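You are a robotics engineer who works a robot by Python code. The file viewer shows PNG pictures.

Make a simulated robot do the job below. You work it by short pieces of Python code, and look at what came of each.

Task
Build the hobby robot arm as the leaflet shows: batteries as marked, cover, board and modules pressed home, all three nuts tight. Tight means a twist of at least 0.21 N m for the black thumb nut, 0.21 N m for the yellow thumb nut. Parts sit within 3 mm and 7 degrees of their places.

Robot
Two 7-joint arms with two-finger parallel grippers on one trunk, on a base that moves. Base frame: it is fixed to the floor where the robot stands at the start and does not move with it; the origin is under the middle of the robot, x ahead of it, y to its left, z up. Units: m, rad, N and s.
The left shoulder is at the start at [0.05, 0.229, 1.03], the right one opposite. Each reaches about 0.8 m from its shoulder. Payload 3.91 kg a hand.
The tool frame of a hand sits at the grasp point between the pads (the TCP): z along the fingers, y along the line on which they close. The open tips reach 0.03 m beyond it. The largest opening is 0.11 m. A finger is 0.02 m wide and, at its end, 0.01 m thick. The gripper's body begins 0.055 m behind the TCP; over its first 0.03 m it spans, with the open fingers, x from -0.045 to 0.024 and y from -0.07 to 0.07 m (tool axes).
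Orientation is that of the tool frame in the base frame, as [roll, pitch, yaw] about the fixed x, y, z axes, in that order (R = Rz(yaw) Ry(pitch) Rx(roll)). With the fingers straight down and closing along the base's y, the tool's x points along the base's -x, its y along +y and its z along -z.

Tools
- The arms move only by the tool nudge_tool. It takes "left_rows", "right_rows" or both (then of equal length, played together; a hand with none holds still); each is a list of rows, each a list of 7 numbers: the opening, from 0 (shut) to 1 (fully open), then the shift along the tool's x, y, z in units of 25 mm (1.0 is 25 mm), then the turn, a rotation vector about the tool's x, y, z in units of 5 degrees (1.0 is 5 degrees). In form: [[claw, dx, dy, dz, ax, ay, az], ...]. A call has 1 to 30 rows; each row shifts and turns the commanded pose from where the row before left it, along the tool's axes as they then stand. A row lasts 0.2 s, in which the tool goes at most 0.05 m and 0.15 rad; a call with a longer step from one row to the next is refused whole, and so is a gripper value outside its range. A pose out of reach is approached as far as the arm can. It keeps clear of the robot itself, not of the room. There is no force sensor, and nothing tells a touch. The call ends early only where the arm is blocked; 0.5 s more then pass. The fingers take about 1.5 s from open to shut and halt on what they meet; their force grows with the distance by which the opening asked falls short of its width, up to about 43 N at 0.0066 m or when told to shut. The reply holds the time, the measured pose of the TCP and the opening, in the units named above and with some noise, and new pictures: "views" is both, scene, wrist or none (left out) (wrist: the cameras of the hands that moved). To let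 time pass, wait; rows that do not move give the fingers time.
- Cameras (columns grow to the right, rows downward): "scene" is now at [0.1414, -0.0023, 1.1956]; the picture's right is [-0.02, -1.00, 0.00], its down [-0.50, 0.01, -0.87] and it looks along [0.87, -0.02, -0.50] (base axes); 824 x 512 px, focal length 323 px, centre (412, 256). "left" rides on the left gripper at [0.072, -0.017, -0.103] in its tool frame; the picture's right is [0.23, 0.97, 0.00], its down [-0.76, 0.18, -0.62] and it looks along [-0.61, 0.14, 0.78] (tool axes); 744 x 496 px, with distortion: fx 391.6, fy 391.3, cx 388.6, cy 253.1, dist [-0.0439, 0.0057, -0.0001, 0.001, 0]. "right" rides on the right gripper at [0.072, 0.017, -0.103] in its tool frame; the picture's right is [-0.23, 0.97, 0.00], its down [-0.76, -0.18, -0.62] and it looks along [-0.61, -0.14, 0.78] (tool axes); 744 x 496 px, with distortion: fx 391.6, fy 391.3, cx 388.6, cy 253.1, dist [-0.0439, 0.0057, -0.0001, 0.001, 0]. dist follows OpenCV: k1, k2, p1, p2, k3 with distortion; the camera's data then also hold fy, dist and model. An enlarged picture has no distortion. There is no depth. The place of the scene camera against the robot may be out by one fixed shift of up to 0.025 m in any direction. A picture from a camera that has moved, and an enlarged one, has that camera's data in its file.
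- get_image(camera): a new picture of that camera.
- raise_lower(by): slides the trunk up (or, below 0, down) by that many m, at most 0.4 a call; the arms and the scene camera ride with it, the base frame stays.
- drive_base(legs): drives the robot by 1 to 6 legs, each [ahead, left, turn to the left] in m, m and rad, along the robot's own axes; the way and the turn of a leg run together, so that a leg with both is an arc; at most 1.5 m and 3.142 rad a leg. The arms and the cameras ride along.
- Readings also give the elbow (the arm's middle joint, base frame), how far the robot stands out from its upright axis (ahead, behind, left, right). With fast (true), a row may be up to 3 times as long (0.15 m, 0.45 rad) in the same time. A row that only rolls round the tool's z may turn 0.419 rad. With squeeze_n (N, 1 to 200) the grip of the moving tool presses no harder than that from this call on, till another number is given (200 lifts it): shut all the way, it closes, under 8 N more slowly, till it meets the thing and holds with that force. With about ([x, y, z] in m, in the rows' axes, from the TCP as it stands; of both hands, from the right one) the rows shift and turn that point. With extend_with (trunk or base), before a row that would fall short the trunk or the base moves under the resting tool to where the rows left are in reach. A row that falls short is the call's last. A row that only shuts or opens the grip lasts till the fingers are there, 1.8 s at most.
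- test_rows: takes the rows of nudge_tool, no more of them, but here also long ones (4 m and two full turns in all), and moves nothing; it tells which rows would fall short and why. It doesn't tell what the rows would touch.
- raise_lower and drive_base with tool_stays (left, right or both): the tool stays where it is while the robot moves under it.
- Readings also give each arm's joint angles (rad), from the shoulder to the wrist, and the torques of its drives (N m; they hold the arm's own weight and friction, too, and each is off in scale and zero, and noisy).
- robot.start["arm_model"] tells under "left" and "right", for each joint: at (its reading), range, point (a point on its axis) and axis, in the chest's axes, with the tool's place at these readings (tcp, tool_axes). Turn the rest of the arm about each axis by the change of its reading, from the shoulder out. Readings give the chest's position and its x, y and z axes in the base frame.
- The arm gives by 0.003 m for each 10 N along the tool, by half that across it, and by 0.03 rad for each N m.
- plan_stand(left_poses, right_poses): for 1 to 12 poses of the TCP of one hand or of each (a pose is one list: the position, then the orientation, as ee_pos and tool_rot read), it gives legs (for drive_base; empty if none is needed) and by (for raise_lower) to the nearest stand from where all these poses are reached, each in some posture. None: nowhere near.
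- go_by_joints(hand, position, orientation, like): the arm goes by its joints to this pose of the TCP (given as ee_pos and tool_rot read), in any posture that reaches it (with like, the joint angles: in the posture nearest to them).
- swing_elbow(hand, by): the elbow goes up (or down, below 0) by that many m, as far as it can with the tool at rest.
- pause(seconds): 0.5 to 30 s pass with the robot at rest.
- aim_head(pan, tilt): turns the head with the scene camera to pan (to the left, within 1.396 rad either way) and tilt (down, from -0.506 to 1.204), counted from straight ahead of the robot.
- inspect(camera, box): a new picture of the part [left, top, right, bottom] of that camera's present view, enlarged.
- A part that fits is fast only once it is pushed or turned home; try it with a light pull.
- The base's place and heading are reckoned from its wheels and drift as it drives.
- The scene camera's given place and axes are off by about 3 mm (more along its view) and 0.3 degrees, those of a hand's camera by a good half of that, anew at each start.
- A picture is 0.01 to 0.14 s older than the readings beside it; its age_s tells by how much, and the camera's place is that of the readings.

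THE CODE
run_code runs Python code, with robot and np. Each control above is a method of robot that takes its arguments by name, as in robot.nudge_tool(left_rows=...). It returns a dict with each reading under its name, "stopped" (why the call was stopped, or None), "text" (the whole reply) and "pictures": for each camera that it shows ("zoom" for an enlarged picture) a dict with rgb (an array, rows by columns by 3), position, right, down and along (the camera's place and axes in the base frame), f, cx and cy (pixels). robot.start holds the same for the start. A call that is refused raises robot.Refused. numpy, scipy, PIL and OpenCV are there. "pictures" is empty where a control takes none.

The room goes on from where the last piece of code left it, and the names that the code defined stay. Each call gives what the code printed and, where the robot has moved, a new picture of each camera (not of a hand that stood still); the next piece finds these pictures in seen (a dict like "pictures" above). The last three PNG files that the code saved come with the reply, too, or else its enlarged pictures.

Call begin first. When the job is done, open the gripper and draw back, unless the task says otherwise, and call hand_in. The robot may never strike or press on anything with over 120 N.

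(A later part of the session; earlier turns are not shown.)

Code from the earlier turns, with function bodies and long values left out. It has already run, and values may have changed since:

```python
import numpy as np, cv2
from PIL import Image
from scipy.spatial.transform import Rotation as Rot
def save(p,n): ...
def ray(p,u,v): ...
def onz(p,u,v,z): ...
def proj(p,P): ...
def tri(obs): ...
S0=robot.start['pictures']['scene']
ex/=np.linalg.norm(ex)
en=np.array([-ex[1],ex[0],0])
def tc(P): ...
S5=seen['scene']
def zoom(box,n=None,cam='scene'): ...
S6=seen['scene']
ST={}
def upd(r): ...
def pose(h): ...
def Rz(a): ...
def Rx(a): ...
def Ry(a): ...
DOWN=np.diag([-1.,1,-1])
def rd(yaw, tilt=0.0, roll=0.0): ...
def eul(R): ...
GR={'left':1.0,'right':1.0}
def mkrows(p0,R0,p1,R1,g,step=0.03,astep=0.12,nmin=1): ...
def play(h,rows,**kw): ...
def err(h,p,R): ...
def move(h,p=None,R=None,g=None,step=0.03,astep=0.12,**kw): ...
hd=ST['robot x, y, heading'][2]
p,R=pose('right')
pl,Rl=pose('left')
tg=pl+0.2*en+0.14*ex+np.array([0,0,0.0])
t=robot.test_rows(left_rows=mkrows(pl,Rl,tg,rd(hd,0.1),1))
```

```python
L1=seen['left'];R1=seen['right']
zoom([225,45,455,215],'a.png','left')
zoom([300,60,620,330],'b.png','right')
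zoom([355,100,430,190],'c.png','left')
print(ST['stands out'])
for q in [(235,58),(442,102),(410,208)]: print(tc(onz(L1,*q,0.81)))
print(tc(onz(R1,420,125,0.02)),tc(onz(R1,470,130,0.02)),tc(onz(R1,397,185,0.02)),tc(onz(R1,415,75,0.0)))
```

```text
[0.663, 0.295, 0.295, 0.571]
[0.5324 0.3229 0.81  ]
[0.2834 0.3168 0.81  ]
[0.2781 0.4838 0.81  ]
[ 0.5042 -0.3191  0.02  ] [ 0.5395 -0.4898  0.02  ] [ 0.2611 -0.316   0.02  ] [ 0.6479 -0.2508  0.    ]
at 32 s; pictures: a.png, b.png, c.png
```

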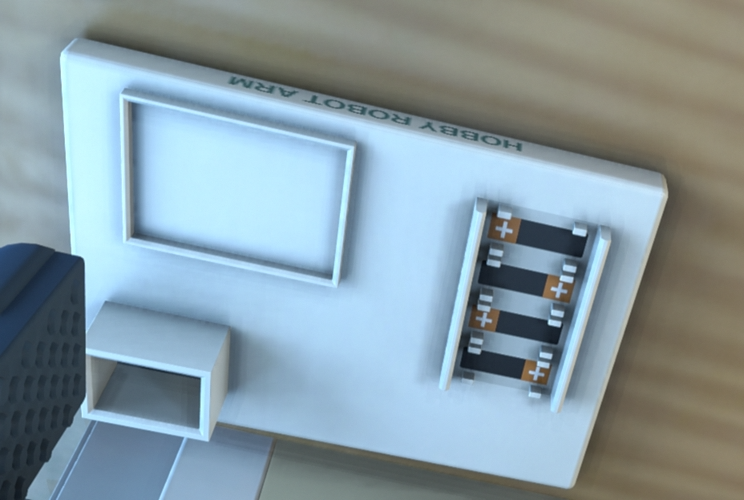

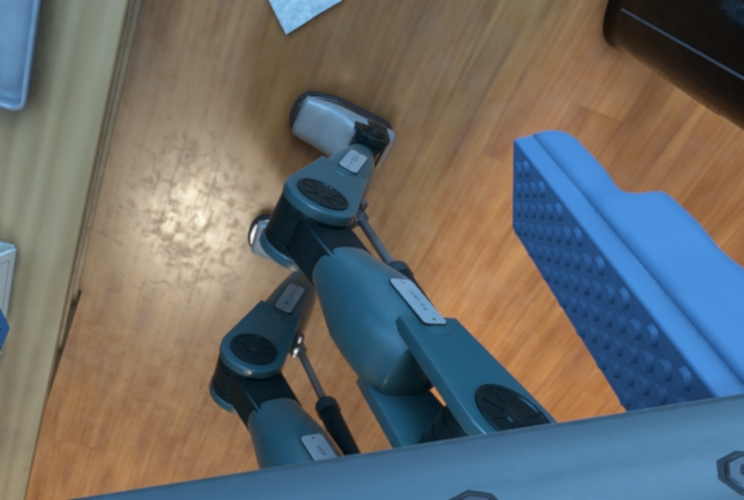

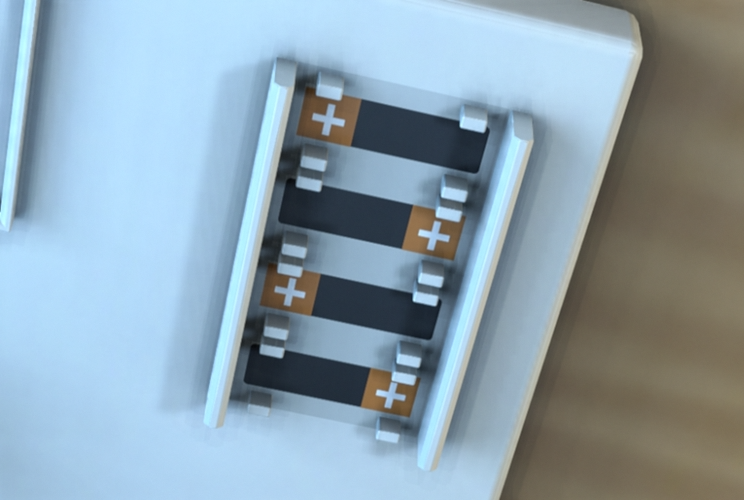

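```python
AM=robot.start['arm_model']
def fk(h,q,full=False):
    m=AM[h];R=np.eye(3);t=np.zeros(3);pts=[];axs=[]
    for i in range(7):
        a=np.array(m['axis'][i]);a=a/np.linalg.norm(a);p=np.array(m['point'][i])
        pts.append(R@p+t);axs.append(R@a)
        Ri=Rot.from_rotvec(a*(q[i]-m['at'][i])).as_matrix()
        t=R@(p-Ri@p)+t;R=R@Ri
    P=R@np.array(m['tcp'])+t;Rt=R@np.array(m['tool_axes']).T
    return (P,Rt,np.array(pts),np.array(axs)) if full else (P,Rt)
def chest():
    return np.array(ST['chest position']),np.array(ST['chest axes']).T
for h in('left','right'):
    c,Rc=chest();P,Rt,pts,axs=fk(h,ST[h+'_joint angles'],True)
    print(c+Rc@P-pose(h)[0],np.degrees(Rot.from_matrix(Rc@Rt@pose(h)[1].T).as_rotvec()),c+Rc@pts[3],ST[h+'_elbow'])
from scipy.optimize import least_squares
def ik(h,P,R,q0,elb=None):
    rg=np.array(AM[h]['range'])
    def f(q):
        p,r,pts,_=fk(h,q,True)
        e=[(p-P)*10,Rot.from_matrix(r@R.T).as_rotvec()*2,(q-q0)*0.002]
        if elb is not None: e.append([0.05*(pts[3][2]-elb)])
        return np.concatenate(e)
    s=least_squares(f,np.clip(q0,rg[:,0]+1e-3,rg[:,1]-1e-3),bounds=(rg[:,0],rg[:,1]))
    p,r,pts,_=fk(h,s.x,True)
    return s.x,np.linalg.norm(p-P),pts
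# table coordinates: robot at (cx,cy), heading psi measured from +x of the table
def trial(cx,cy,psi,cz,T,yaw,elb=0.2):
    Rc=Rz(psi);c=np.array([cx,cy,cz])
    q,e,pts=ik('left',Rc.T@(np.array(T)-c),Rc.T@rd(yaw),np.array([1.6,1.2,-1.3,1.0,1.5,-1.6,0.5]),elb)
    print(T,round(yaw,2),'q',q.round(2),'e',round(e,4),'elbow',(c+Rc@pts[3]).round(3))
for psi in (0.52,0.2):
  for cz in (1.15,1.22):
    print(psi,cz)
    for T in ([0.32,0.35,0.84],[0.32,0.42,0.84],[0.49,0.45,0.9],[0.49,0.45,1.02]):
        trial(0.48,-0.33,psi,cz,T,1.57)
```

```text
[-0.0009 -0.0011 -0.0006] [ 0.2053  0.0591 -0.0084] [ 0.7701 -0.2768  1.3027] [0.7712, -0.2783, 1.3036]
[-0.0002 -0.0004 -0.0008] [-0.1821  0.1047  0.0408] [ 0.9854 -0.4933  1.3964] [0.9871, -0.4933, 1.398]
0.52 1.15
[0.32, 0.35, 0.84] 1.57 q [-0.04  1.97 -1.06  1.46  2.43 -0.68  0.28] e 0.0 elbow [0.276 0.154 1.254]
[0.32, 0.42, 0.84] 1.57 q [-0.54  1.88 -0.63  1.05  2.65 -0.86  0.08] e 0.0 elbow [0.31  0.181 1.212]
[0.49, 0.45, 0.9] 1.57 q [ 2.02  1.25 -2.57  0.91  2.05 -1.23  0.55] e 0.0 elbow [0.355 0.198 1.182]
[0.49, 0.45, 1.02] 1.57 q [ 2.37  1.25 -2.57  0.91  1.88 -1.54  0.58] e 0.0 elbow [0.34  0.189 1.215]
0.52 1.22
[0.32, 0.35, 0.84] 1.57 q [-0.23  1.79 -0.91  1.34  2.36 -0.61  0.31] e 0.0 elbow [0.278 0.171 1.268]
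[0.32, 0.42, 0.84] 1.57 q [ 1.65  1.5  -2.57  0.9   2.26 -0.9   0.2 ] e 0.0 elbow [0.286 0.178 1.206]
[0.49, 0.45, 0.9] 1.57 q [ 1.74  1.17 -2.57  0.8   2.27 -1.06  0.46] e 0.0 elbow [0.385 0.203 1.226]
[0.49, 0.45, 1.02] 1.57 q [ 2.19  1.28 -2.57  0.94  1.95 -1.36  0.58] e 0.0 elbow [0.343 0.194 1.265]
0.2 1.15
[0.32, 0.35, 0.84] 1.57 q [ 0.69  2.12 -2.    1.42  2.63 -0.65 -0.01] e 0.0 elbow [0.332 0.154 1.257]
[0.32, 0.42, 0.84] 1.57 q [ 0.72  1.92 -2.06  1.    2.8  -0.86 -0.14] e 0.0 elbow [0.36  0.183 1.211]
[0.49, 0.45, 0.9] 1.57 q [ 0.02  1.93 -1.14  1.04  2.62 -0.99  0.27] e 0.0 elbow [0.431 0.197 1.241]
[0.49, 0.45, 1.02] 1.57 q [ 0.17  2.11 -1.09  1.04  2.53 -1.24  0.31] e 0.0 elbow [0.413 0.171 1.293]
0.2 1.22
[0.32, 0.35, 0.84] 1.57 q [ 0.87  1.95 -2.26  1.29  2.73 -0.56 -0.09] e 0.0 elbow [0.343 0.176 1.274]
[0.32, 0.42, 0.84] 1.57 q [ 1.19  1.78 -2.57  0.86  2.86 -0.8  -0.18] e 0.0015 elbow [0.368 0.193 1.224]
[0.49, 0.45, 0.9] 1.57 q [-0.01  1.75 -1.09  0.95  2.55 -0.92  0.28] e 0.0 elbow [0.432 0.208 1.259]
[0.49, 0.45, 1.02] 1.57 q [ 0.09  2.02 -1.14  1.07  2.6  -1.08  0.28] e 0.0 elbow [0.424 0.186 1.338]
at 32 s; pictures: none, as the robot has not moved
```

```python
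def rb():
    x,y,h=ST['robot x, y, heading'];return np.array([x,y,0.]),h
def rel(v):
    c,h=rb();return c+Rz(h)@np.array(v,float)
c,h=rb()
move('left',rel([0.36,0.40,1.22]),rd(h+0.5))
print(ST['left_joint angles'])
move('right',rel([0.30,-0.36,1.2]),rd(h+1.2))
print(ST['right_joint angles'])
# refined table frame from the last scene picture
C0=onz(S6,194,372,0.79);C1=onz(S6,801,380,0.79)
ex=(C1-C0);ex/=np.linalg.norm(ex); en=np.array([-ex[1],ex[0],0]);TH=np.arctan2(ex[1],ex[0])
print(C0,C1,TH,tc(rb()[0]))
def W(x,y,z): return np.array([C0[0],C0[1],0])+x*ex+y*en+np.array([0,0,z])
def goto(x,y,psi,**kw):
    c,h=rb();d=Rz(-h)@(W(x,y,0)-c);dh=(TH+psi-h+np.pi)%(2*np.pi)-np.pi
    legs=[]
    if abs(dh)>0.01:
        legs.append([0,0,float(dh)]);d=Rz(-dh)@d
    legs.append([float(d[0]),float(d[1]),0])
    t0=ST['t'];r=upd(robot.drive_base(legs=legs,**kw));print('drive',r['stopped'],'dt',round(ST['t']-t0,1),tc(rb()[0]),rb()[1]-TH)
    return r
goto(0.42,-0.42,0.52)
upd(robot.aim_head(pan=0.5,tilt=0.85));print(ST['stands out'])
```

```text
[2.231, 1.363, -1.705, 1.871, 1.868, -2.011, 1.068]
[2.92, -0.3, 2.382, 2.147, 0.422, 1.079, 0.949]
[ 0.596  -0.0597  0.79  ] [ 1.4392 -0.7727  0.79  ] -0.7019285052461686 [ 0.4069 -0.3891  0.    ]
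drive None dt 3.9 [ 0.4157 -0.4168  0.    ] 0.5179285052461686
[0.403, 0.295, 0.589, 0.457]
at 44 s; pictures: scene, right, left
```

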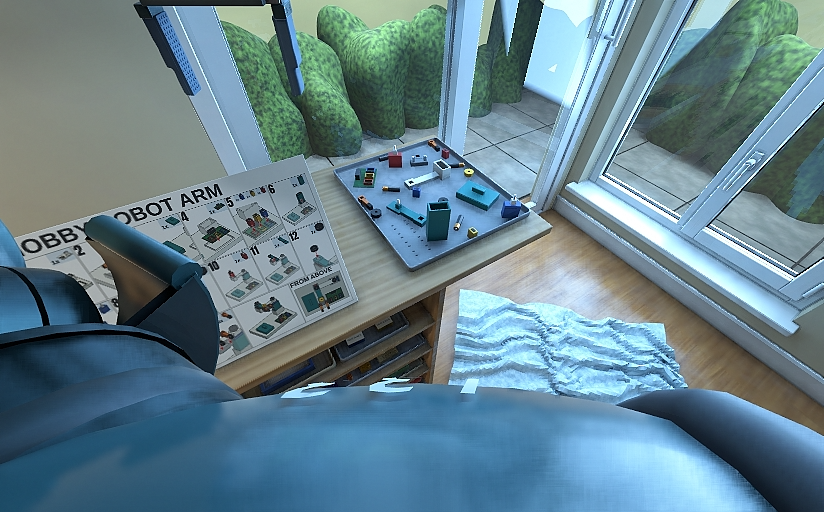

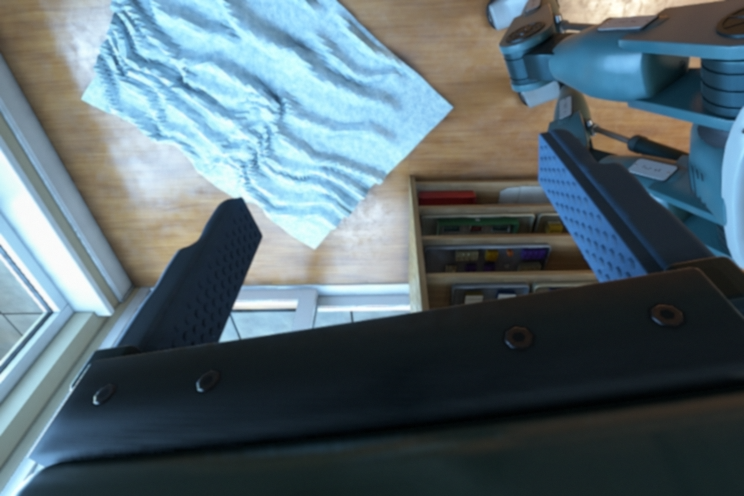

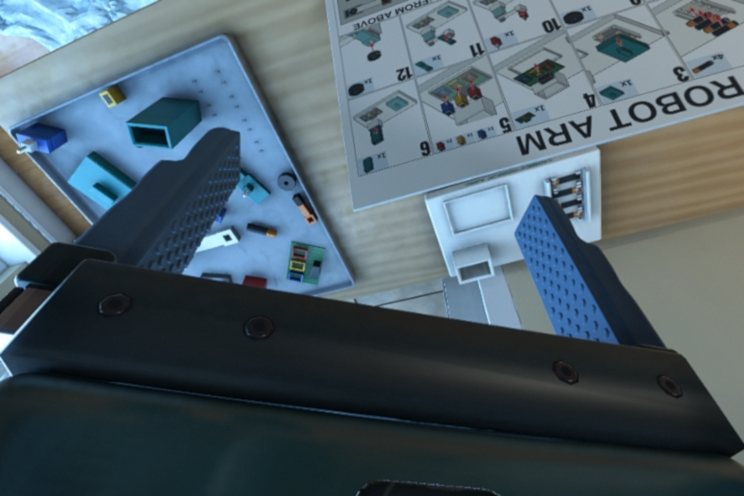

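```python
S7=seen['scene'];R2=seen['right']
print(tc(onz(S7,552,227,0.79)),tc(onz(S7,250,388,0.79)),tc(C1))
print('cloth',[tc(onz(R2,*q,0)) for q in [(453,107),(315,249),(82,98)]],'shelf foot',tc(onz(R2,411,176,0)))
print('window',tc(onz(S7,545,225,0)),tc(onz(S7,820,400,0)))
goto(0.47,-0.335,0.52)
```

```text
[ 1.1142 -0.0002  0.79  ] [ 0.3611 -0.0056  0.79  ] [ 1.1043 -0.      0.79  ]
cloth [array([ 0.6566, -0.2296,  0.    ]), array([1.2031, 0.3461, 0.    ]), array([ 1.8864, -0.3185,  0.    ])] shelf foot [0.796  0.0191 0.    ]
window [1.9504 0.4797 0.    ] [ 2.1133 -0.8278  0.    ]
drive None dt 1.7 [ 0.4695 -0.3347  0.    ] 0.5149285052461685
at 46 s; pictures: scene, right, left
```

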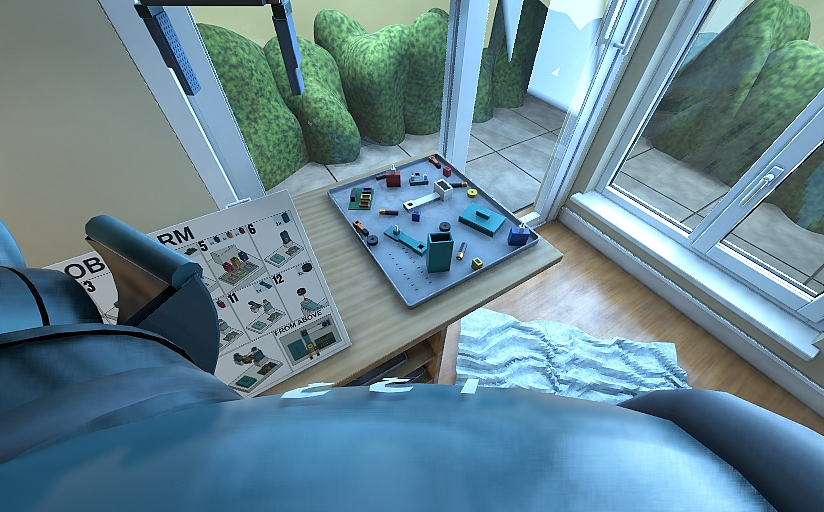

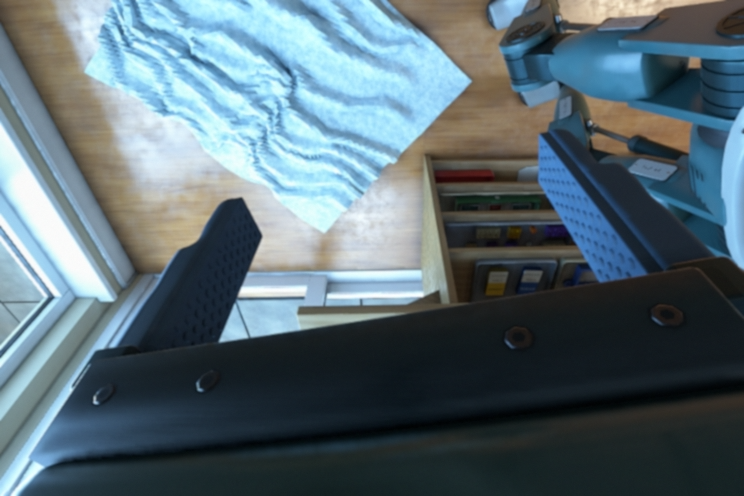

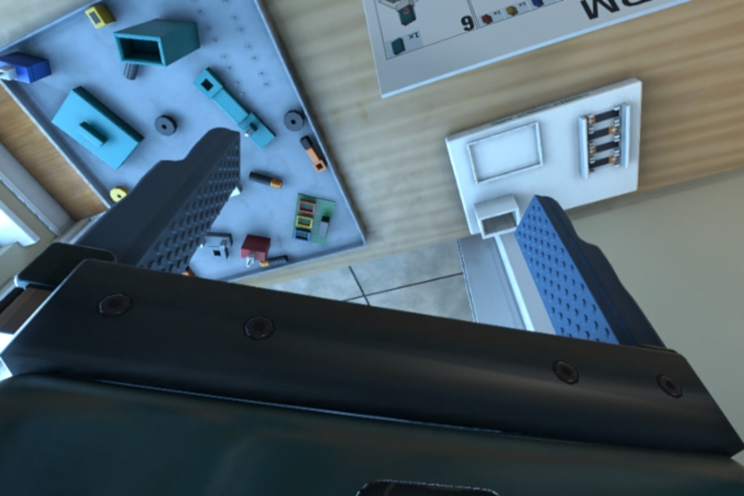

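```python
LA=tc(np.array([0.8588,-0.0154,1.0576]));LB=tc(np.array([1.1835,-0.2847,1.0555]));print(LA,LB)
def armclear(h='left'):
    c,Rc=chest();P,Rt,pts,_=fk(h,ST[h+'_joint angles'],True)
    q=[tc(c+Rc@pts[i]) for i in(1,3,5)]+[tc(c+Rc@P)]
    E=np.linspace(LA,LB,30);out=[]
    for a,b in zip(q[:-1],q[1:]):
        s=np.linspace(a,b,25);out.append(np.min(np.linalg.norm(s[:,None]-E[None],axis=2)))
    return np.round(out,3),q[1].round(3)
def tp(h='left'): return tc(pose(h)[0])
def TR(yaw,tilt=0,roll=0): return rd(TH+np.radians(yaw),np.radians(tilt),np.radians(roll))
def status(h='left'):
    p,R=pose(h);print(h,'T',tc(p),'yaw',round(np.degrees(np.arctan2(-R[1,0],-R[0,0])-TH)%360,2),'z',(Rz(-TH)@R[:,2]),'open',ST[h+'_opening'],'q',ST[h+'_joint angles'],'clear',armclear(h),'chest',ST['chest position'][2])
def test(h,p,R):
    p0,R0=pose(h);t=robot.test_rows(**{h+'_rows':mkrows(p0,R0,np.array(p),R,GR[h],0.04,0.14)[:30]});return t['text']
status()
print(test('left',W(0.41,0.36,1.15),TR(90)))
move('left',W(0.41,0.36,1.15),TR(90));status()
```

```text
[0.1721 0.2035 1.0576] [0.5939 0.2075 1.0555]
left T [0.5834 0.1871 1.2208] yaw 58.41 z [ 0.0002  0.0011 -1.    ] open 0.1098 q [2.227, 1.363, -1.703, 1.873, 1.866, -2.011, 1.07] clear (array([0.22 , 0.221, 0.166]), array([0.313, 0.182, 1.277])) chest 1.2276
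left hand would fall short: row 3, 4, 5, 6, 7 (row 3: joint 1, 6 at its end (1 is at the shoulder); short by 0.025 m and 0.052 rad; another posture of the arm reaches the last pose; with extend_with the robot looks for a place from which the rows are in reach)
left T [0.5291 0.2429 1.1983] yaw 68.27 z [ 0.0044  0.0015 -1.    ] open 0.1098 q [2.803, 1.524, -2.316, 1.813, 1.744, -2.025, 0.986] clear (array([0.198, 0.198, 0.146]), array([0.271, 0.168, 1.251])) chest 1.2283
at 47 s; pictures: scene, left
```

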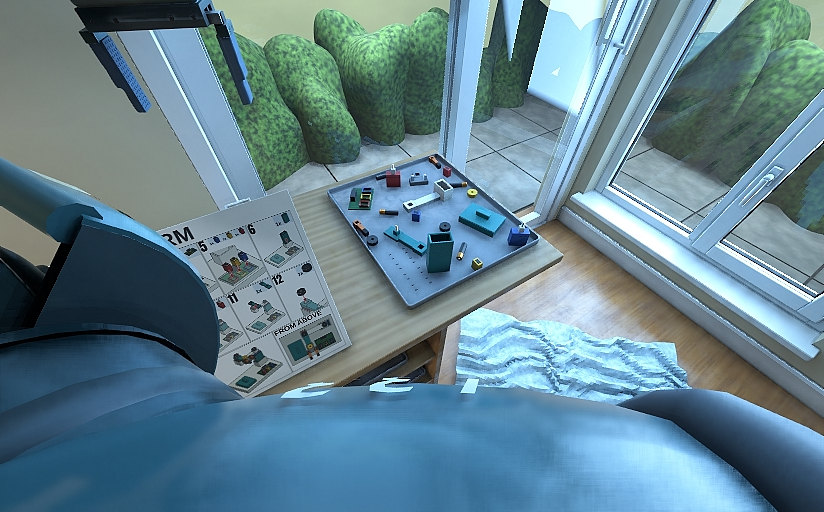

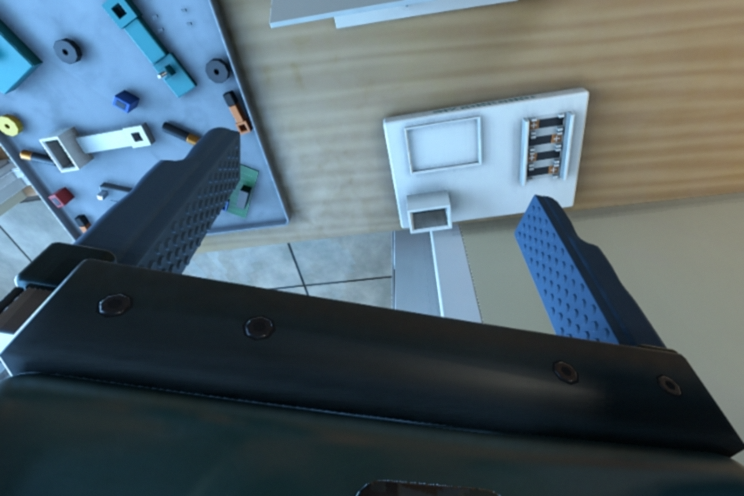

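```python
goto(0.47,-0.32,0.2)
status()
def ikw(h,P,R,q0=None,j1=1.57):
    c,Rc=chest();Pl=Rc.T@(P-c);Rl=Rc.T@R;rg=np.array(AM[h]['range'])
    q0=np.array(ST[h+'_joint angles'] if q0 is None else q0,float)
    def f(q):
        p,r=fk(h,q)
        return np.concatenate([(p-Pl)*20,Rot.from_matrix(r@Rl.T).as_rotvec()*4,(q-q0)*0.002,[0.02*(q[0]-j1)]])
    s=least_squares(f,np.clip(q0,rg[:,0]+0.06,rg[:,1]-0.06),bounds=(rg[:,0]+0.05,rg[:,1]-0.05))
    p,r,pts,_=fk(h,s.x,True)
    return s.x,np.linalg.norm(p-Pl),tc(c+Rc@pts[3])
print(ikw('left',W(0.72,0.33,1.06),TR(75),[1.57,1.2,-1.8,1.5,1.8,-1.5,0.5]))
for T in [(0.42,0.38,1.05),(0.34,0.36,0.83),(0.34,0.43,0.83),(0.5,0.47,0.88),(0.5,0.47,1.05)]:
    print(T,ikw('left',W(*T),TR(90),[1.57,1.6,-2,1.0,2,-1.2,0.3]))
```

```text
drive None dt 2.1 [ 0.4723 -0.3206  0.    ] 0.20292850524616857
left T [0.7035 0.2132 1.1964] yaw 50.45 z [ 0.0031  0.0013 -1.    ] open 0.1098 q [2.8, 1.525, -2.316, 1.815, 1.742, -2.023, 0.986] clear (array([0.193, 0.195, 0.179]), array([0.434, 0.221, 1.251])) chest 1.2287
(array([ 1.5731,  1.5437, -1.5048,  1.4503,  1.5621, -1.6386,  1.0097]), np.float64(2.3942128040307196e-08), array([0.4398, 0.2226, 1.2298]))
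(0.42, 0.38, 1.05) (array([ 1.5655,  2.2293, -1.5338,  1.5218,  1.572 , -1.6035,  0.6578]), np.float64(5.7534564349130046e-08), array([0.2525, 0.1304, 1.2302]))
(0.34, 0.36, 0.83) (array([ 1.5681,  2.1507, -2.329 ,  1.2955,  1.8252, -0.8457,  0.4127]), np.float64(4.189910735987254e-08), array([0.2663, 0.1434, 1.2152]))
(0.34, 0.43, 0.83) (array([ 1.1544,  1.7291, -2.5156,  0.9062,  2.8123, -0.7406, -0.0934]), np.float64(0.0045697586563070445), array([0.3727, 0.2072, 1.2287]))
(0.5, 0.47, 0.88) (array([ 1.5668,  1.5945, -2.3781,  0.7876,  2.2095, -1.0308,  0.3758]), np.float64(1.1000515098709798e-07), array([0.4183, 0.219 , 1.214 ]))
(0.5, 0.47, 1.05) (array([ 1.5696,  1.8035, -1.5252,  0.9833,  1.5459, -1.6076,  0.5445]), np.float64(4.290844411284403e-08), array([0.3618, 0.2031, 1.2294]))
at 50 s; pictures: scene, right, left
```

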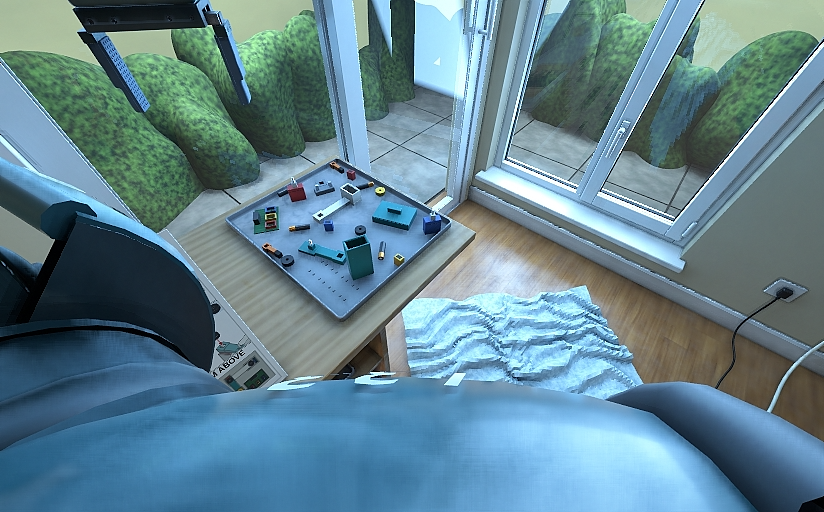

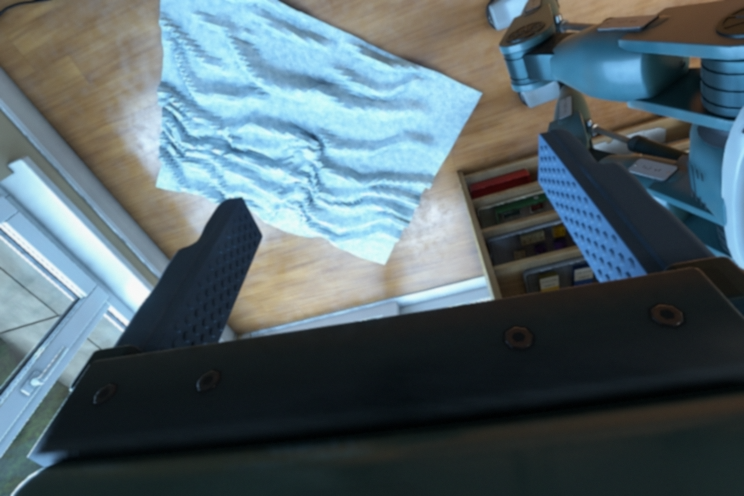

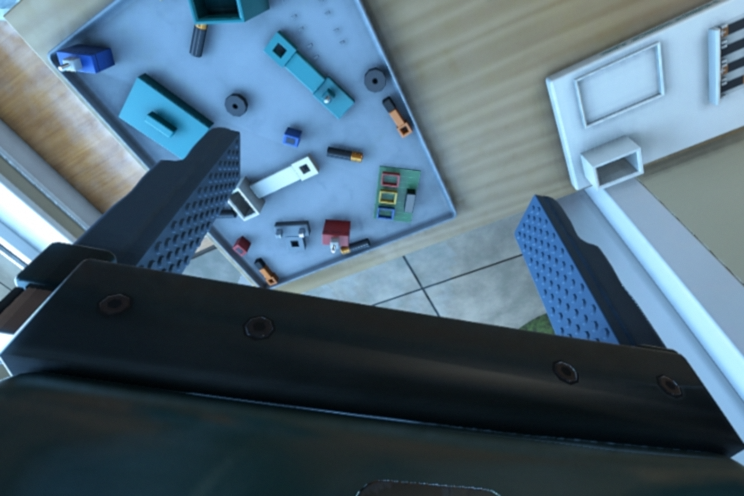

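```python
move('left',W(0.80,0.33,1.13),TR(65));status()
def gbj(h,P,R,q):
    r=upd(robot.go_by_joints(hand=h,position=list(map(float,P)),orientation=eul(R),like=list(map(float,q))))
    if r['stopped']:print('STOPPED',r['stopped'])
    return r
q,e,el=ikw('left',W(0.78,0.33,1.08),TR(75),[1.57,1.2,-1.8,1.5,1.8,-1.5,0.5]);print(q,e,el)
gbj('left',W(0.78,0.33,1.08),TR(75),q);status()
```

```text
left T [0.8002 0.3299 1.1315] yaw 65.0 z [-0.0028 -0.0075 -1.    ] open 0.1098 q [2.185, 1.204, -2.164, 1.127, 1.77, -1.651, 0.798] clear (array([0.232, 0.239, 0.252]), array([0.524, 0.214, 1.295])) chest 1.2308
[ 1.5758  1.3434 -1.4457  1.2529  1.531  -1.6945  1.0104] 2.2251522366484458e-08 [0.5012 0.2232 1.2338]
left T [0.7792 0.3307 1.0798] yaw 75.03 z [-0.0071 -0.0012 -1.    ] open 0.1098 q [1.676, 1.34, -1.559, 1.246, 1.555, -1.691, 1.009] clear (array([0.179, 0.18 , 0.225]), array([0.503, 0.223, 1.235])) chest 1.2253
at 53 s; pictures: scene, left
```

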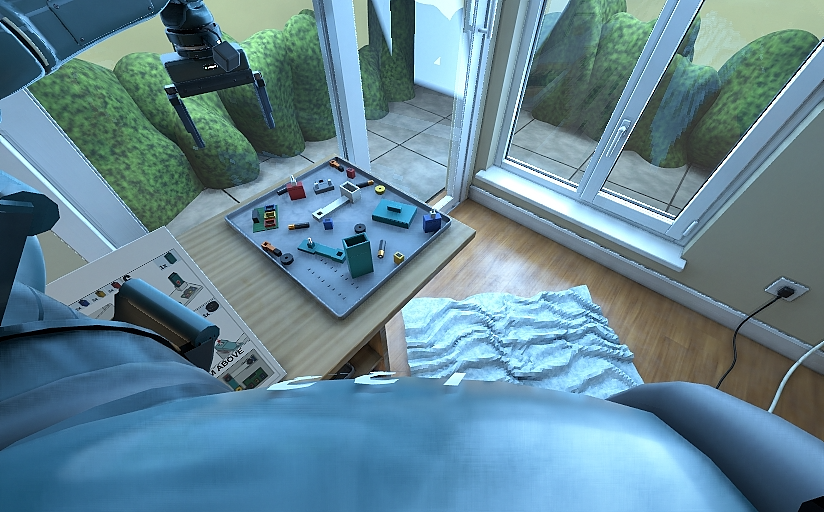

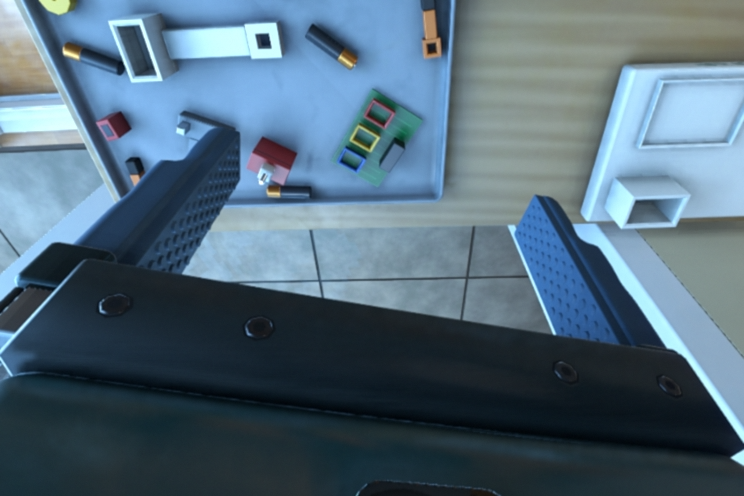

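```python
for T in [(0.66,0.37,1.05),(0.55,0.38,1.03),(0.44,0.38,1.02)]:
    move('left',W(*T),TR(80));status()
```

```text
left T [0.6607 0.3705 1.0481] yaw 80.01 z [ 0.006  0.002 -1.   ] open 0.1098 q [1.571, 1.669, -1.525, 1.405, 1.562, -1.609, 0.925] clear (array([0.169, 0.17 , 0.175]), array([0.402, 0.215, 1.226])) chest 1.2249
left T [0.5501 0.3797 1.0303] yaw 79.9 z [ 0.0004 -0.0011 -1.    ] open 0.1098 q [1.593, 1.944, -1.588, 1.51, 1.562, -1.574, 0.756] clear (array([0.165, 0.164, 0.173]), array([0.321, 0.185, 1.22 ])) chest 1.2228
left T [0.4404 0.3778 1.0209] yaw 79.84 z [ 0.0021  0.0027 -1.    ] open 0.1098 q [1.567, 2.192, -1.62, 1.536, 1.576, -1.518, 0.531] clear (array([0.182, 0.165, 0.173]), array([0.261, 0.138, 1.226])) chest 1.2266
at 58 s; pictures: scene, left
```

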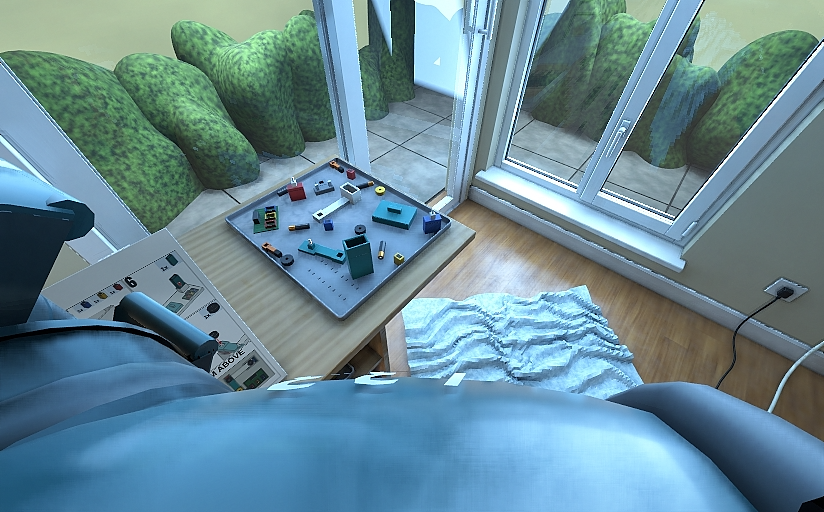

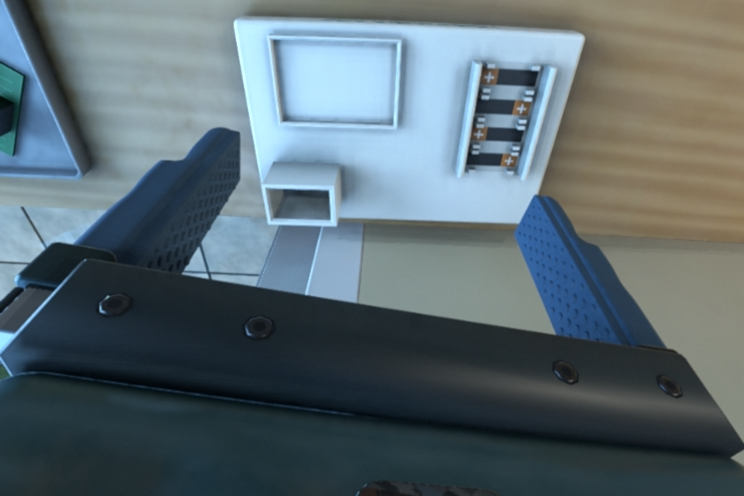

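```python
def snap(h='left'):
    r=robot.get_image(camera=h);return r['pictures'][h]
def zat(P,half,h='left',base=None,n=None):
    base=base or snap(h);u,v=proj(base,P)[0];Hh,Ww=base['rgb'].shape[:2]
    hw=half;hh=half*Hh/Ww
    u=np.clip(u,hw,Ww-hw);v=np.clip(v,hh,Hh-hh)
    return zoom([u-hw,v-hh,u+hw,v+hh],n,h)
Lk=seen['left']
PL=[onz(Lk,*q,0.81) for q in[(490,77),(521,108),(479,134),(510,161)]];print([tc(p) for p in PL])
Pm=np.mean(PL,0)
CAL=[]
def calview(T,R):
    move('left',W(*T),R);r=upd(robot.pause(seconds=0.5));status()
    b=snap();z=zat(Pm,130,base=b)
    CAL.append(dict(full=b,z=z,pose=pose('left')))
calview((0.37,0.39,1.0),TR(90))
calview((0.35,0.39,0.93),TR(90))
calview((0.35,0.39,0.93),TR(50))
calview((0.36,0.39,0.95),TR(10))
Image.fromarray(np.vstack([np.hstack([c['z']['rgb'][:490,:740] for c in CAL[i:i+2]]) for i in(0,2)])).resize((1110,735)).save('a.png')
print(CAL[0]['z'].keys(),CAL[0]['z']['position'],CAL[0]['full']['position'])
```

```text
[array([0.3631, 0.3795, 0.81  ]), array([0.3334, 0.4014, 0.81  ]), array([0.3629, 0.4248, 0.81  ]), array([0.3312, 0.4473, 0.81  ])]
left T [0.3703 0.3905 0.998 ] yaw 90.39 z [ 0.0016 -0.004  -1.    ] open 0.1098 q [1.576, 2.271, -1.691, 1.41, 1.588, -1.457, 0.511] clear (array([0.186, 0.154, 0.186]), array([0.244, 0.121, 1.223])) chest 1.2266
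left T [0.3494 0.3912 0.9319] yaw 89.81 z [-0.0046  0.002  -1.    ] open 0.1098 q [1.705, 2.269, -1.923, 1.325, 1.541, -1.309, 0.438] clear (array([0.164, 0.113, 0.188]), array([0.245, 0.122, 1.199])) chest 1.2303
left T [0.3499 0.3894 0.9299] yaw 50.11 z [ 0.0015 -0.0038 -1.    ] open 0.1098 q [1.684, 2.267, -1.925, 1.328, 1.566, -1.297, -0.257] clear (array([0.167, 0.115, 0.185]), array([0.244, 0.121, 1.202])) chest 1.2298
left T [0.3601 0.3898 0.9511] yaw 9.87 z [ 0.0009  0.0008 -1.    ] open 0.1098 q [1.669, 2.267, -1.866, 1.368, 1.552, -1.342, -0.922] clear (array([0.172, 0.126, 0.185]), array([0.243, 0.121, 1.208])) chest 1.2319
dict_keys(['position', 'right', 'down', 'along', 'f', 'cx', 'cy', 'age_s', 'rgb']) [ 1.0967 -0.066   1.1022] [ 1.0967 -0.066   1.1022]
at 65 s; pictures: scene, left, a.png
```

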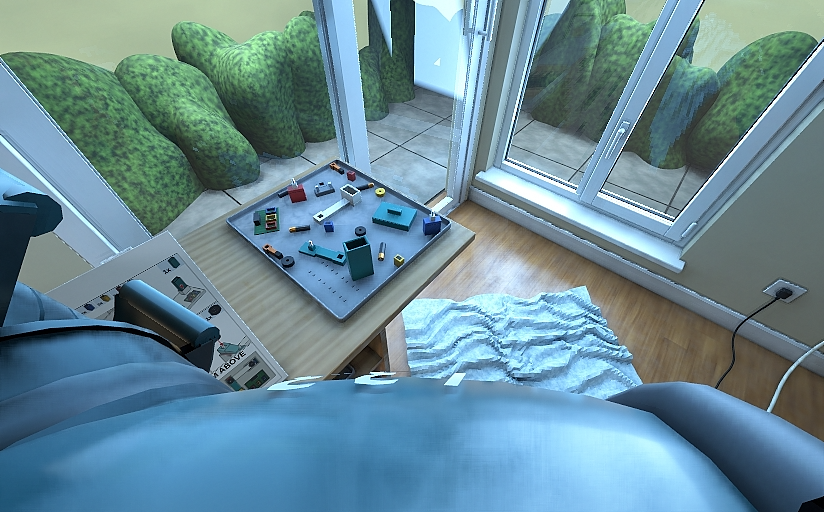

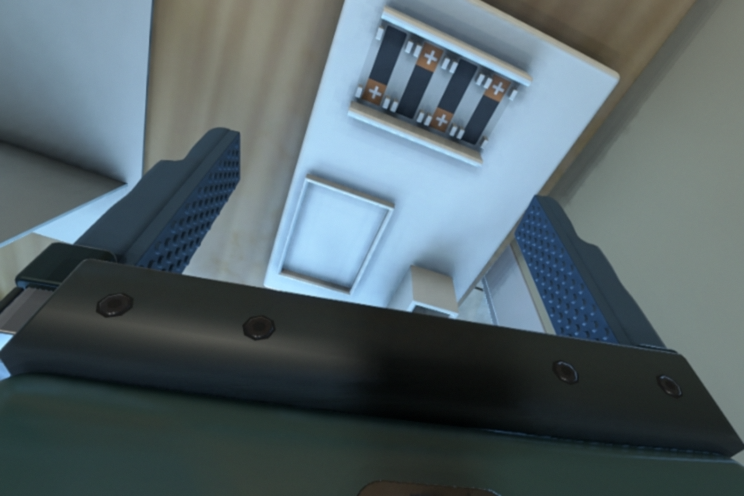

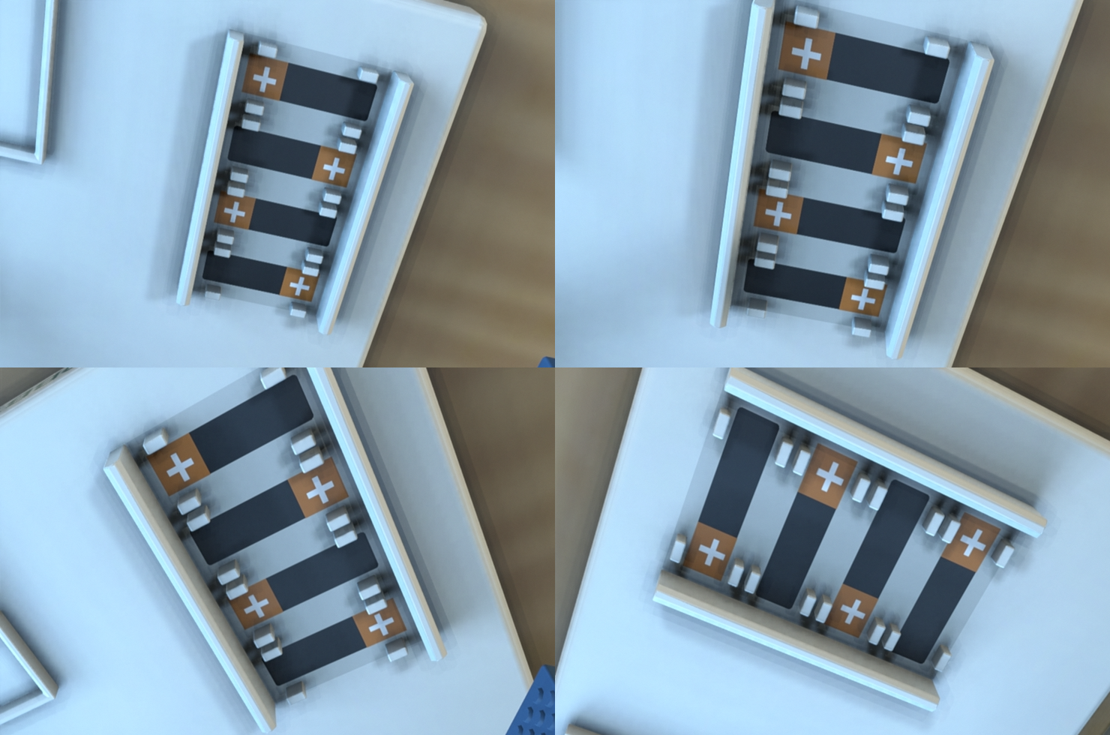

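```python
calview((0.33,0.40,1.02),TR(30))
calview((0.36,0.39,1.0),TR(130))
calview((0.36,0.40,0.95),TR(130))
calview((0.37,0.40,0.96),TR(170))
calview((0.40,0.40,1.0),TR(170,12))
calview((0.38,0.39,0.97),TR(90,12,12))
calview((0.35,0.41,0.97),TR(90,-8,-12))
def tile(ims,n='a.png',cols=2,scale=0.75):
    ims=[(i['rgb'] if isinstance(i,dict) else i) for i in ims]
    h=max(i.shape[0] for i in ims);w=max(i.shape[1] for i in ims)
    rows=(len(ims)+cols-1)//cols;o=np.zeros((rows*h,cols*w,3),np.uint8)
    for k,i in enumerate(ims): o[(k//cols)*h:(k//cols)*h+i.shape[0],(k%cols)*w:(k%cols)*w+i.shape[1]]=i
    Image.fromarray(o).resize((int(o.shape[1]*scale),int(o.shape[0]*scale)),Image.LANCZOS).save(n)
tile([c['z'] for c in CAL[4:]],cols=3,scale=0.5)
```

```text
left T [0.3293 0.3999 1.017 ] yaw 30.04 z [-0.0009  0.0036 -1.    ] open 0.1098 q [1.56, 2.299, -1.651, 1.318, 1.599, -1.487, -0.663] clear (array([0.197, 0.167, 0.194]), array([0.236, 0.114, 1.232])) chest 1.2319
left T [0.36   0.3901 1.0026] yaw 129.92 z [ 0.0025 -0.0005 -1.    ] open 0.1098 q [1.566, 2.286, -1.689, 1.405, 1.597, -1.449, 1.178] clear (array([0.192, 0.158, 0.185]), array([0.239, 0.117, 1.228])) chest 1.2294
left T [0.3609 0.4003 0.9505] yaw 129.92 z [ 0.0025 -0.0005 -1.    ] open 0.1098 q [1.642, 2.231, -1.864, 1.309, 1.592, -1.33, 1.143] clear (array([0.171, 0.13 , 0.195]), array([0.251, 0.129, 1.211])) chest 1.2294
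left T [0.3698 0.4001 0.9591] yaw 169.97 z [-0.0003 -0.0016 -1.    ] open 0.1098 q [1.618, 2.224, -1.831, 1.337, 1.595, -1.346, 1.873] clear (array([0.175, 0.137, 0.195]), array([0.253, 0.131, 1.216])) chest 1.2297
left T [0.3994 0.4007 0.9988] yaw 169.97 z [-0.2071  0.0372 -0.9776] open 0.1098 q [1.522, 2.142, -1.703, 1.45, 1.431, -1.506, 2.087] clear (array([0.187, 0.164, 0.192]), array([0.271, 0.148, 1.235])) chest 1.2304
left T [0.3807 0.3885 0.9727] yaw 90.27 z [-0.2129  0.2037 -0.9556] open 0.1098 q [1.428, 2.25, -1.794, 1.634, 1.326, -1.237, 0.859] clear (array([0.21 , 0.147, 0.161]), array([0.248, 0.125, 1.252])) chest 1.2304
left T [0.3506 0.4107 0.9687] yaw 89.81 z [ 0.2115 -0.1351 -0.968 ] open 0.1098 q [1.677, 2.166, -1.845, 1.011, 1.859, -1.475, 0.19] clear (array([0.163, 0.137, 0.215]), array([0.266, 0.143, 1.208])) chest 1.2304
at 80 s; pictures: scene, left, a.png
```

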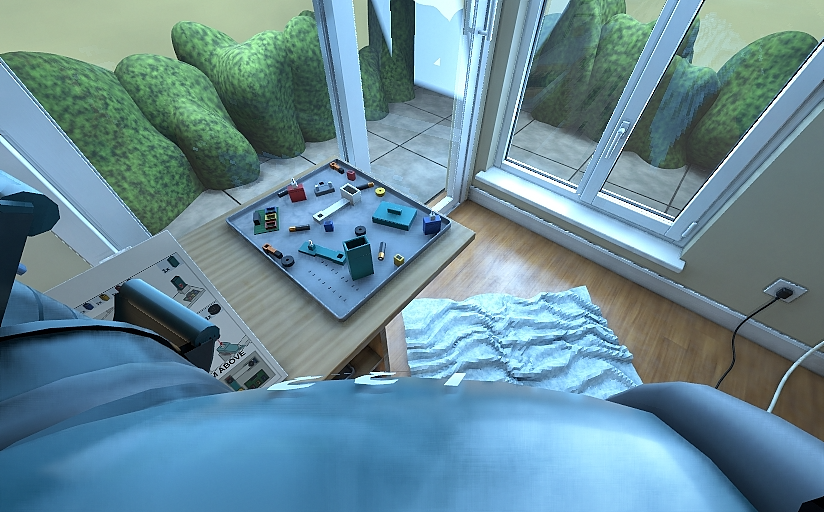

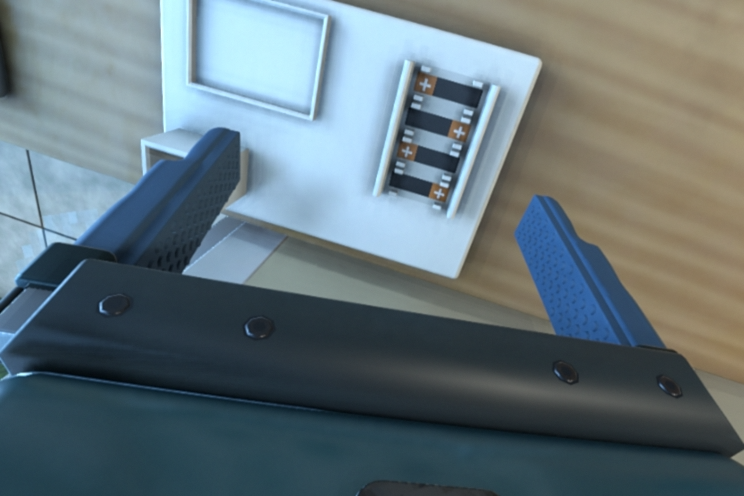

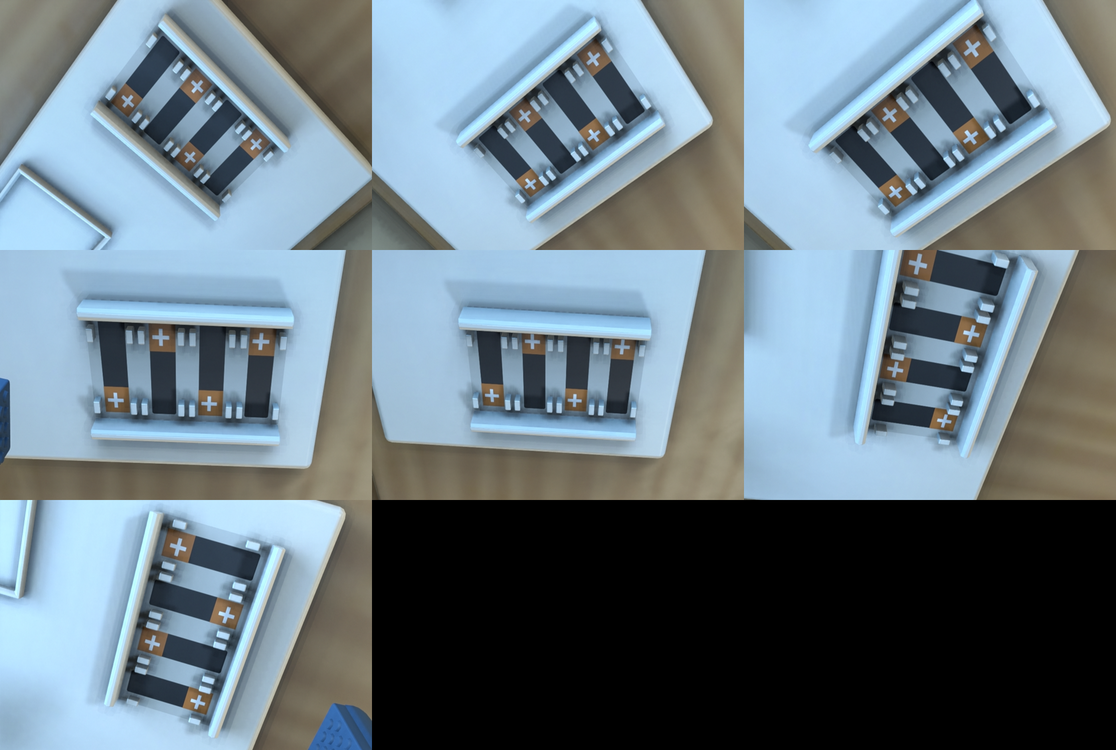

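```python
def Wn(Q):
    Q=np.atleast_2d(Q);return np.array([C0[0],C0[1],0])+Q@Rz(TH).T
def ortho(p,x0,x1,y0,y1,z,res=0.00015):
    xs=np.arange(x0,x1,res);ys=np.arange(y1,y0,-res)
    X,Y=np.meshgrid(xs,ys);Q=np.stack([X.ravel(),Y.ravel(),np.full(X.size,z)],1)
    P=Wn(Q)-np.array(p['position']);c=np.stack([P@p['right'],P@p['down'],P@p['along']],1)
    x=c[:,0]/c[:,2];y=c[:,1]/c[:,2]
    if p.get('dist') is not None:
        k1,k2,p1,p2,k3=p['dist'];r2=x*x+y*y;s=1+k1*r2+k2*r2*r2
        x,y=x*s+2*p1*x*y+p2*(r2+2*x*x),y*s+p1*(r2+2*y*y)+2*p2*x*y
    u=(p['cx']+p['f']*x).reshape(X.shape).astype(np.float32);v=(p['cy']+p.get('fy',p['f'])*y).reshape(X.shape).astype(np.float32)
    return cv2.remap(p['rgb'],u,v,cv2.INTER_CUBIC)
def plus_tpl(res):
    n=int(0.0058/res);g=np.arange(-n,n+1)*res;X,Y=np.meshgrid(g,g)
    t=(((abs(X)<0.0009)&(abs(Y)<0.0042))|((abs(Y)<0.0009)&(abs(X)<0.0042))).astype(np.float32)
    return cv2.GaussianBlur(t,(0,0),0.0003/res),n
def findplus(p,T,z,w=0.008,res=0.0001):
    t,n=plus_tpl(res);hw=w+n*res
    o=ortho(p,T[0]-hw,T[0]+hw,T[1]-hw,T[1]+hw,z,res)[:,:,2].astype(np.float32)
    m=cv2.matchTemplate(o,t,cv2.TM_CCOEFF_NORMED);_,sc,_,(i,j)=cv2.minMaxLoc(m)
    Q=np.array([T[0]-hw+(i+n)*res,T[1]+hw-(j+n)*res,z]);return Q,sc
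PLt=[tc(p) for p in PL]
OBS=[]
for k,c in enumerate(CAL):
    s=''
    for m in range(4):
        Q,sc=findplus(c['z'],PLt[m],0.81)
        s+=' (%.1f %.1f|%.2f)'%(Q[0]*1000,Q[1]*1000,sc)
        if sc>0.7: OBS.append((k,m,proj(c['z'],Wn(Q))[0]))
    print(k,s)
def corr(p,he):
    # he: translation (camera axes) and rotation vector (camera axes)
    Rc=np.stack([p['right'],p['down'],p['along']],1);U,_,Vt=np.linalg.svd(Rc);Rc=U@Vt
    q=dict(p);q['position']=np.array(p['position'])+Rc@he[:3];R2=Rc@Rot.from_rotvec(he[3:6]).as_matrix()
    q['right'],q['down'],q['along']=R2.T;return q
def res(x):
    he=x[:6];Pp=x[6:].reshape(4,3);e=[]
    for k,m,uv in OBS:
        p=corr(CAL[k]['z'],he);e.append((proj(p,Wn(Pp[m]))[0]-uv)/p['f']*np.linalg.norm(Wn(Pp[m])[0]-p['position'])*1000)
    return np.concatenate(e+[he[:3]/0.002*0.2,he[3:]/0.003*0.2])
x0=np.r_[np.zeros(6),np.ravel(PLt)]
s=least_squares(res,x0,x_scale=0.001);print(s.x[:3]*1000,np.degrees(s.x[3:6]),s.x[6:].reshape(4,3),np.std(s.fun[:-6]))
print(s.fun[:-6].reshape(-1,2).round(2).T)
```

```text
0  (362.3 378.8|0.92) (331.5 400.9|0.92) (361.6 423.9|0.92) (330.8 446.1|0.86)
1  (363.4 378.7|0.91) (332.7 400.8|0.91) (362.7 423.8|0.82) (332.1 445.7|0.73)
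2  (360.3 378.5|0.91) (329.7 400.5|0.90) (359.6 423.5|0.83) (329.1 445.4|0.74)
3  (359.1 380.2|0.92) (328.4 402.3|0.91) (358.4 425.2|0.92) (327.7 447.3|0.91)
4  (359.0 380.0|0.92) (328.2 402.2|0.92) (358.4 425.1|0.92) (327.7 447.4|0.93)
5  (364.3 379.1|0.93) (333.6 401.2|0.92) (363.7 424.2|0.92) (333.0 446.3|0.92)
6  (364.3 379.6|0.92) (333.7 401.6|0.91) (363.7 424.5|0.92) (333.0 446.6|0.91)
7  (366.2 380.3|0.92) (335.6 402.4|0.92) (365.6 425.4|0.92) (334.9 447.4|0.92)
8  (366.2 382.5|0.53) (336.1 404.5|0.92) (365.6 427.5|0.54) (335.3 449.5|0.92)
9  (363.3 377.9|0.89) (332.8 400.1|0.86) (362.8 422.9|0.78) (332.2 444.8|0.70)
10  (361.8 379.8|0.92) (331.0 401.9|0.92) (361.1 425.0|0.92) (330.3 447.1|0.93)
[0.9555 0.9344 0.3676] [-0.0643 -0.1886 -0.2925] [[0.3624 0.3812 0.8043]
 [0.3309 0.4039 0.8037]
 [0.3617 0.4273 0.8043]
 [0.3301 0.4501 0.8037]] 0.48415880910008813
[[-0.25 -0.28 -0.29 -0.29  1.    0.89  0.96  0.94 -0.07  0.06 -0.15  0.11  0.14  0.3   0.1   0.25 -0.11  0.11  0.02  0.24  0.03 -0.13  0.03 -0.06 -0.09 -0.29
  -0.14 -0.25 -1.22 -1.38 -1.08 -1.26  1.25  1.28 -0.27 -0.09  0.    0.05  0.01 -0.02 -0.05]
 [-0.41 -0.23 -0.32 -0.28 -0.26 -0.31 -0.48 -0.34  0.2   0.24  0.11  0.18  0.46  0.43  0.53  0.51  0.26  0.22  0.31  0.13  0.17  0.25  0.19  0.23 -0.26 -0.18
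  -0.2  -0.31  0.69  0.44  0.67  0.34  0.08 -0.12 -0.2  -0.39 -0.25 -0.66 -0.37 -0.66 -0.45]]
at 80 s; pictures: none, as the robot has not moved
```

```python
HE={'left':s.x[:6].copy(),'right':np.zeros(6)}
PLt=s.x[6:].reshape(4,3).copy()
def cp(p,h='left'):
    return corr(p,HE[h])
def look(P=None,half=130,h='left'):
    b=snap(h)
    out=dict(full=cp(b,h),pose=pose(h))
    if P is not None: out['z']=cp(zat(P,half,h,base=b),h)
    return out
KV=[]
for T,R in [((0.43,0.42,1.0),TR(90,-5)),((0.50,0.44,0.97),TR(90)),((0.50,0.44,0.97),TR(150)),((0.46,0.42,0.97),TR(25))]:
    move('left',W(*T),R);upd(robot.pause(seconds=0.5));status()
    KV.append(look(W(0.49,0.43,0.81),190))
from PIL import ImageDraw
def orthog(p,x0,x1,y0,y1,z,res=0.0003,tick=0.01):
    o=Image.fromarray(ortho(p,x0,x1,y0,y1,z,res));d=ImageDraw.Draw(o)
    for x in np.arange(np.ceil(x0/tick)*tick,x1,tick):
        u=(x-x0)/res;d.line([u,0,u,8],fill=(255,0,0));d.line([u,o.size[1]-8,u,o.size[1]],fill=(255,0,0))
        if round(x/tick)%2==0:d.text((u-8,9),'%d'%round(x*1000),fill=(255,0,0))
    for y in np.arange(np.ceil(y0/tick)*tick,y1,tick):
        v=(y1-y)/res;d.line([0,v,8,v],fill=(255,0,0));d.line([o.size[0]-8,v,o.size[0],v],fill=(255,0,0))
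        if round(y/tick)%2==0:d.text((10,v-5),'%d'%round(y*1000),fill=(255,0,0))
    return np.array(o)
save(orthog(KV[0]['full'],0.28,0.58,0.33,0.55,0.804,0.0003),'a.png')
tile([k['z'] for k in KV],'b.png')
```

```text
left T [0.4294 0.4212 1.0013] yaw 89.87 z [-0.0008 -0.0889 -0.996 ] open 0.1098 q [1.501, 2.03, -1.693, 1.194, 1.714, -1.489, 0.513] clear (array([0.183, 0.171, 0.218]), array([0.299, 0.169, 1.236])) chest 1.2304
left T [0.499  0.4393 0.9692] yaw 89.93 z [ 0.0016 -0.001  -1.    ] open 0.1098 q [1.503, 1.873, -1.787, 1.168, 1.703, -1.319, 0.639] clear (array([0.175, 0.164, 0.233]), array([0.34 , 0.194, 1.231])) chest 1.2304
left T [0.4997 0.4396 0.969 ] yaw 150.03 z [ 0.0002  0.0004 -1.    ] open 0.1098 q [1.431, 1.871, -1.74, 1.169, 1.731, -1.309, 1.689] clear (array([0.177, 0.167, 0.234]), array([0.342, 0.195, 1.234])) chest 1.2269
left T [0.4607 0.4212 0.9712] yaw 25.4 z [ 0.0021  0.0003 -1.    ] open 0.1098 q [1.515, 2.012, -1.775, 1.295, 1.667, -1.333, -0.496] clear (array([0.176, 0.158, 0.213]), array([0.303, 0.172, 1.23 ])) chest 1.2277
at 91 s; pictures: scene, left, a.png, b.png
```

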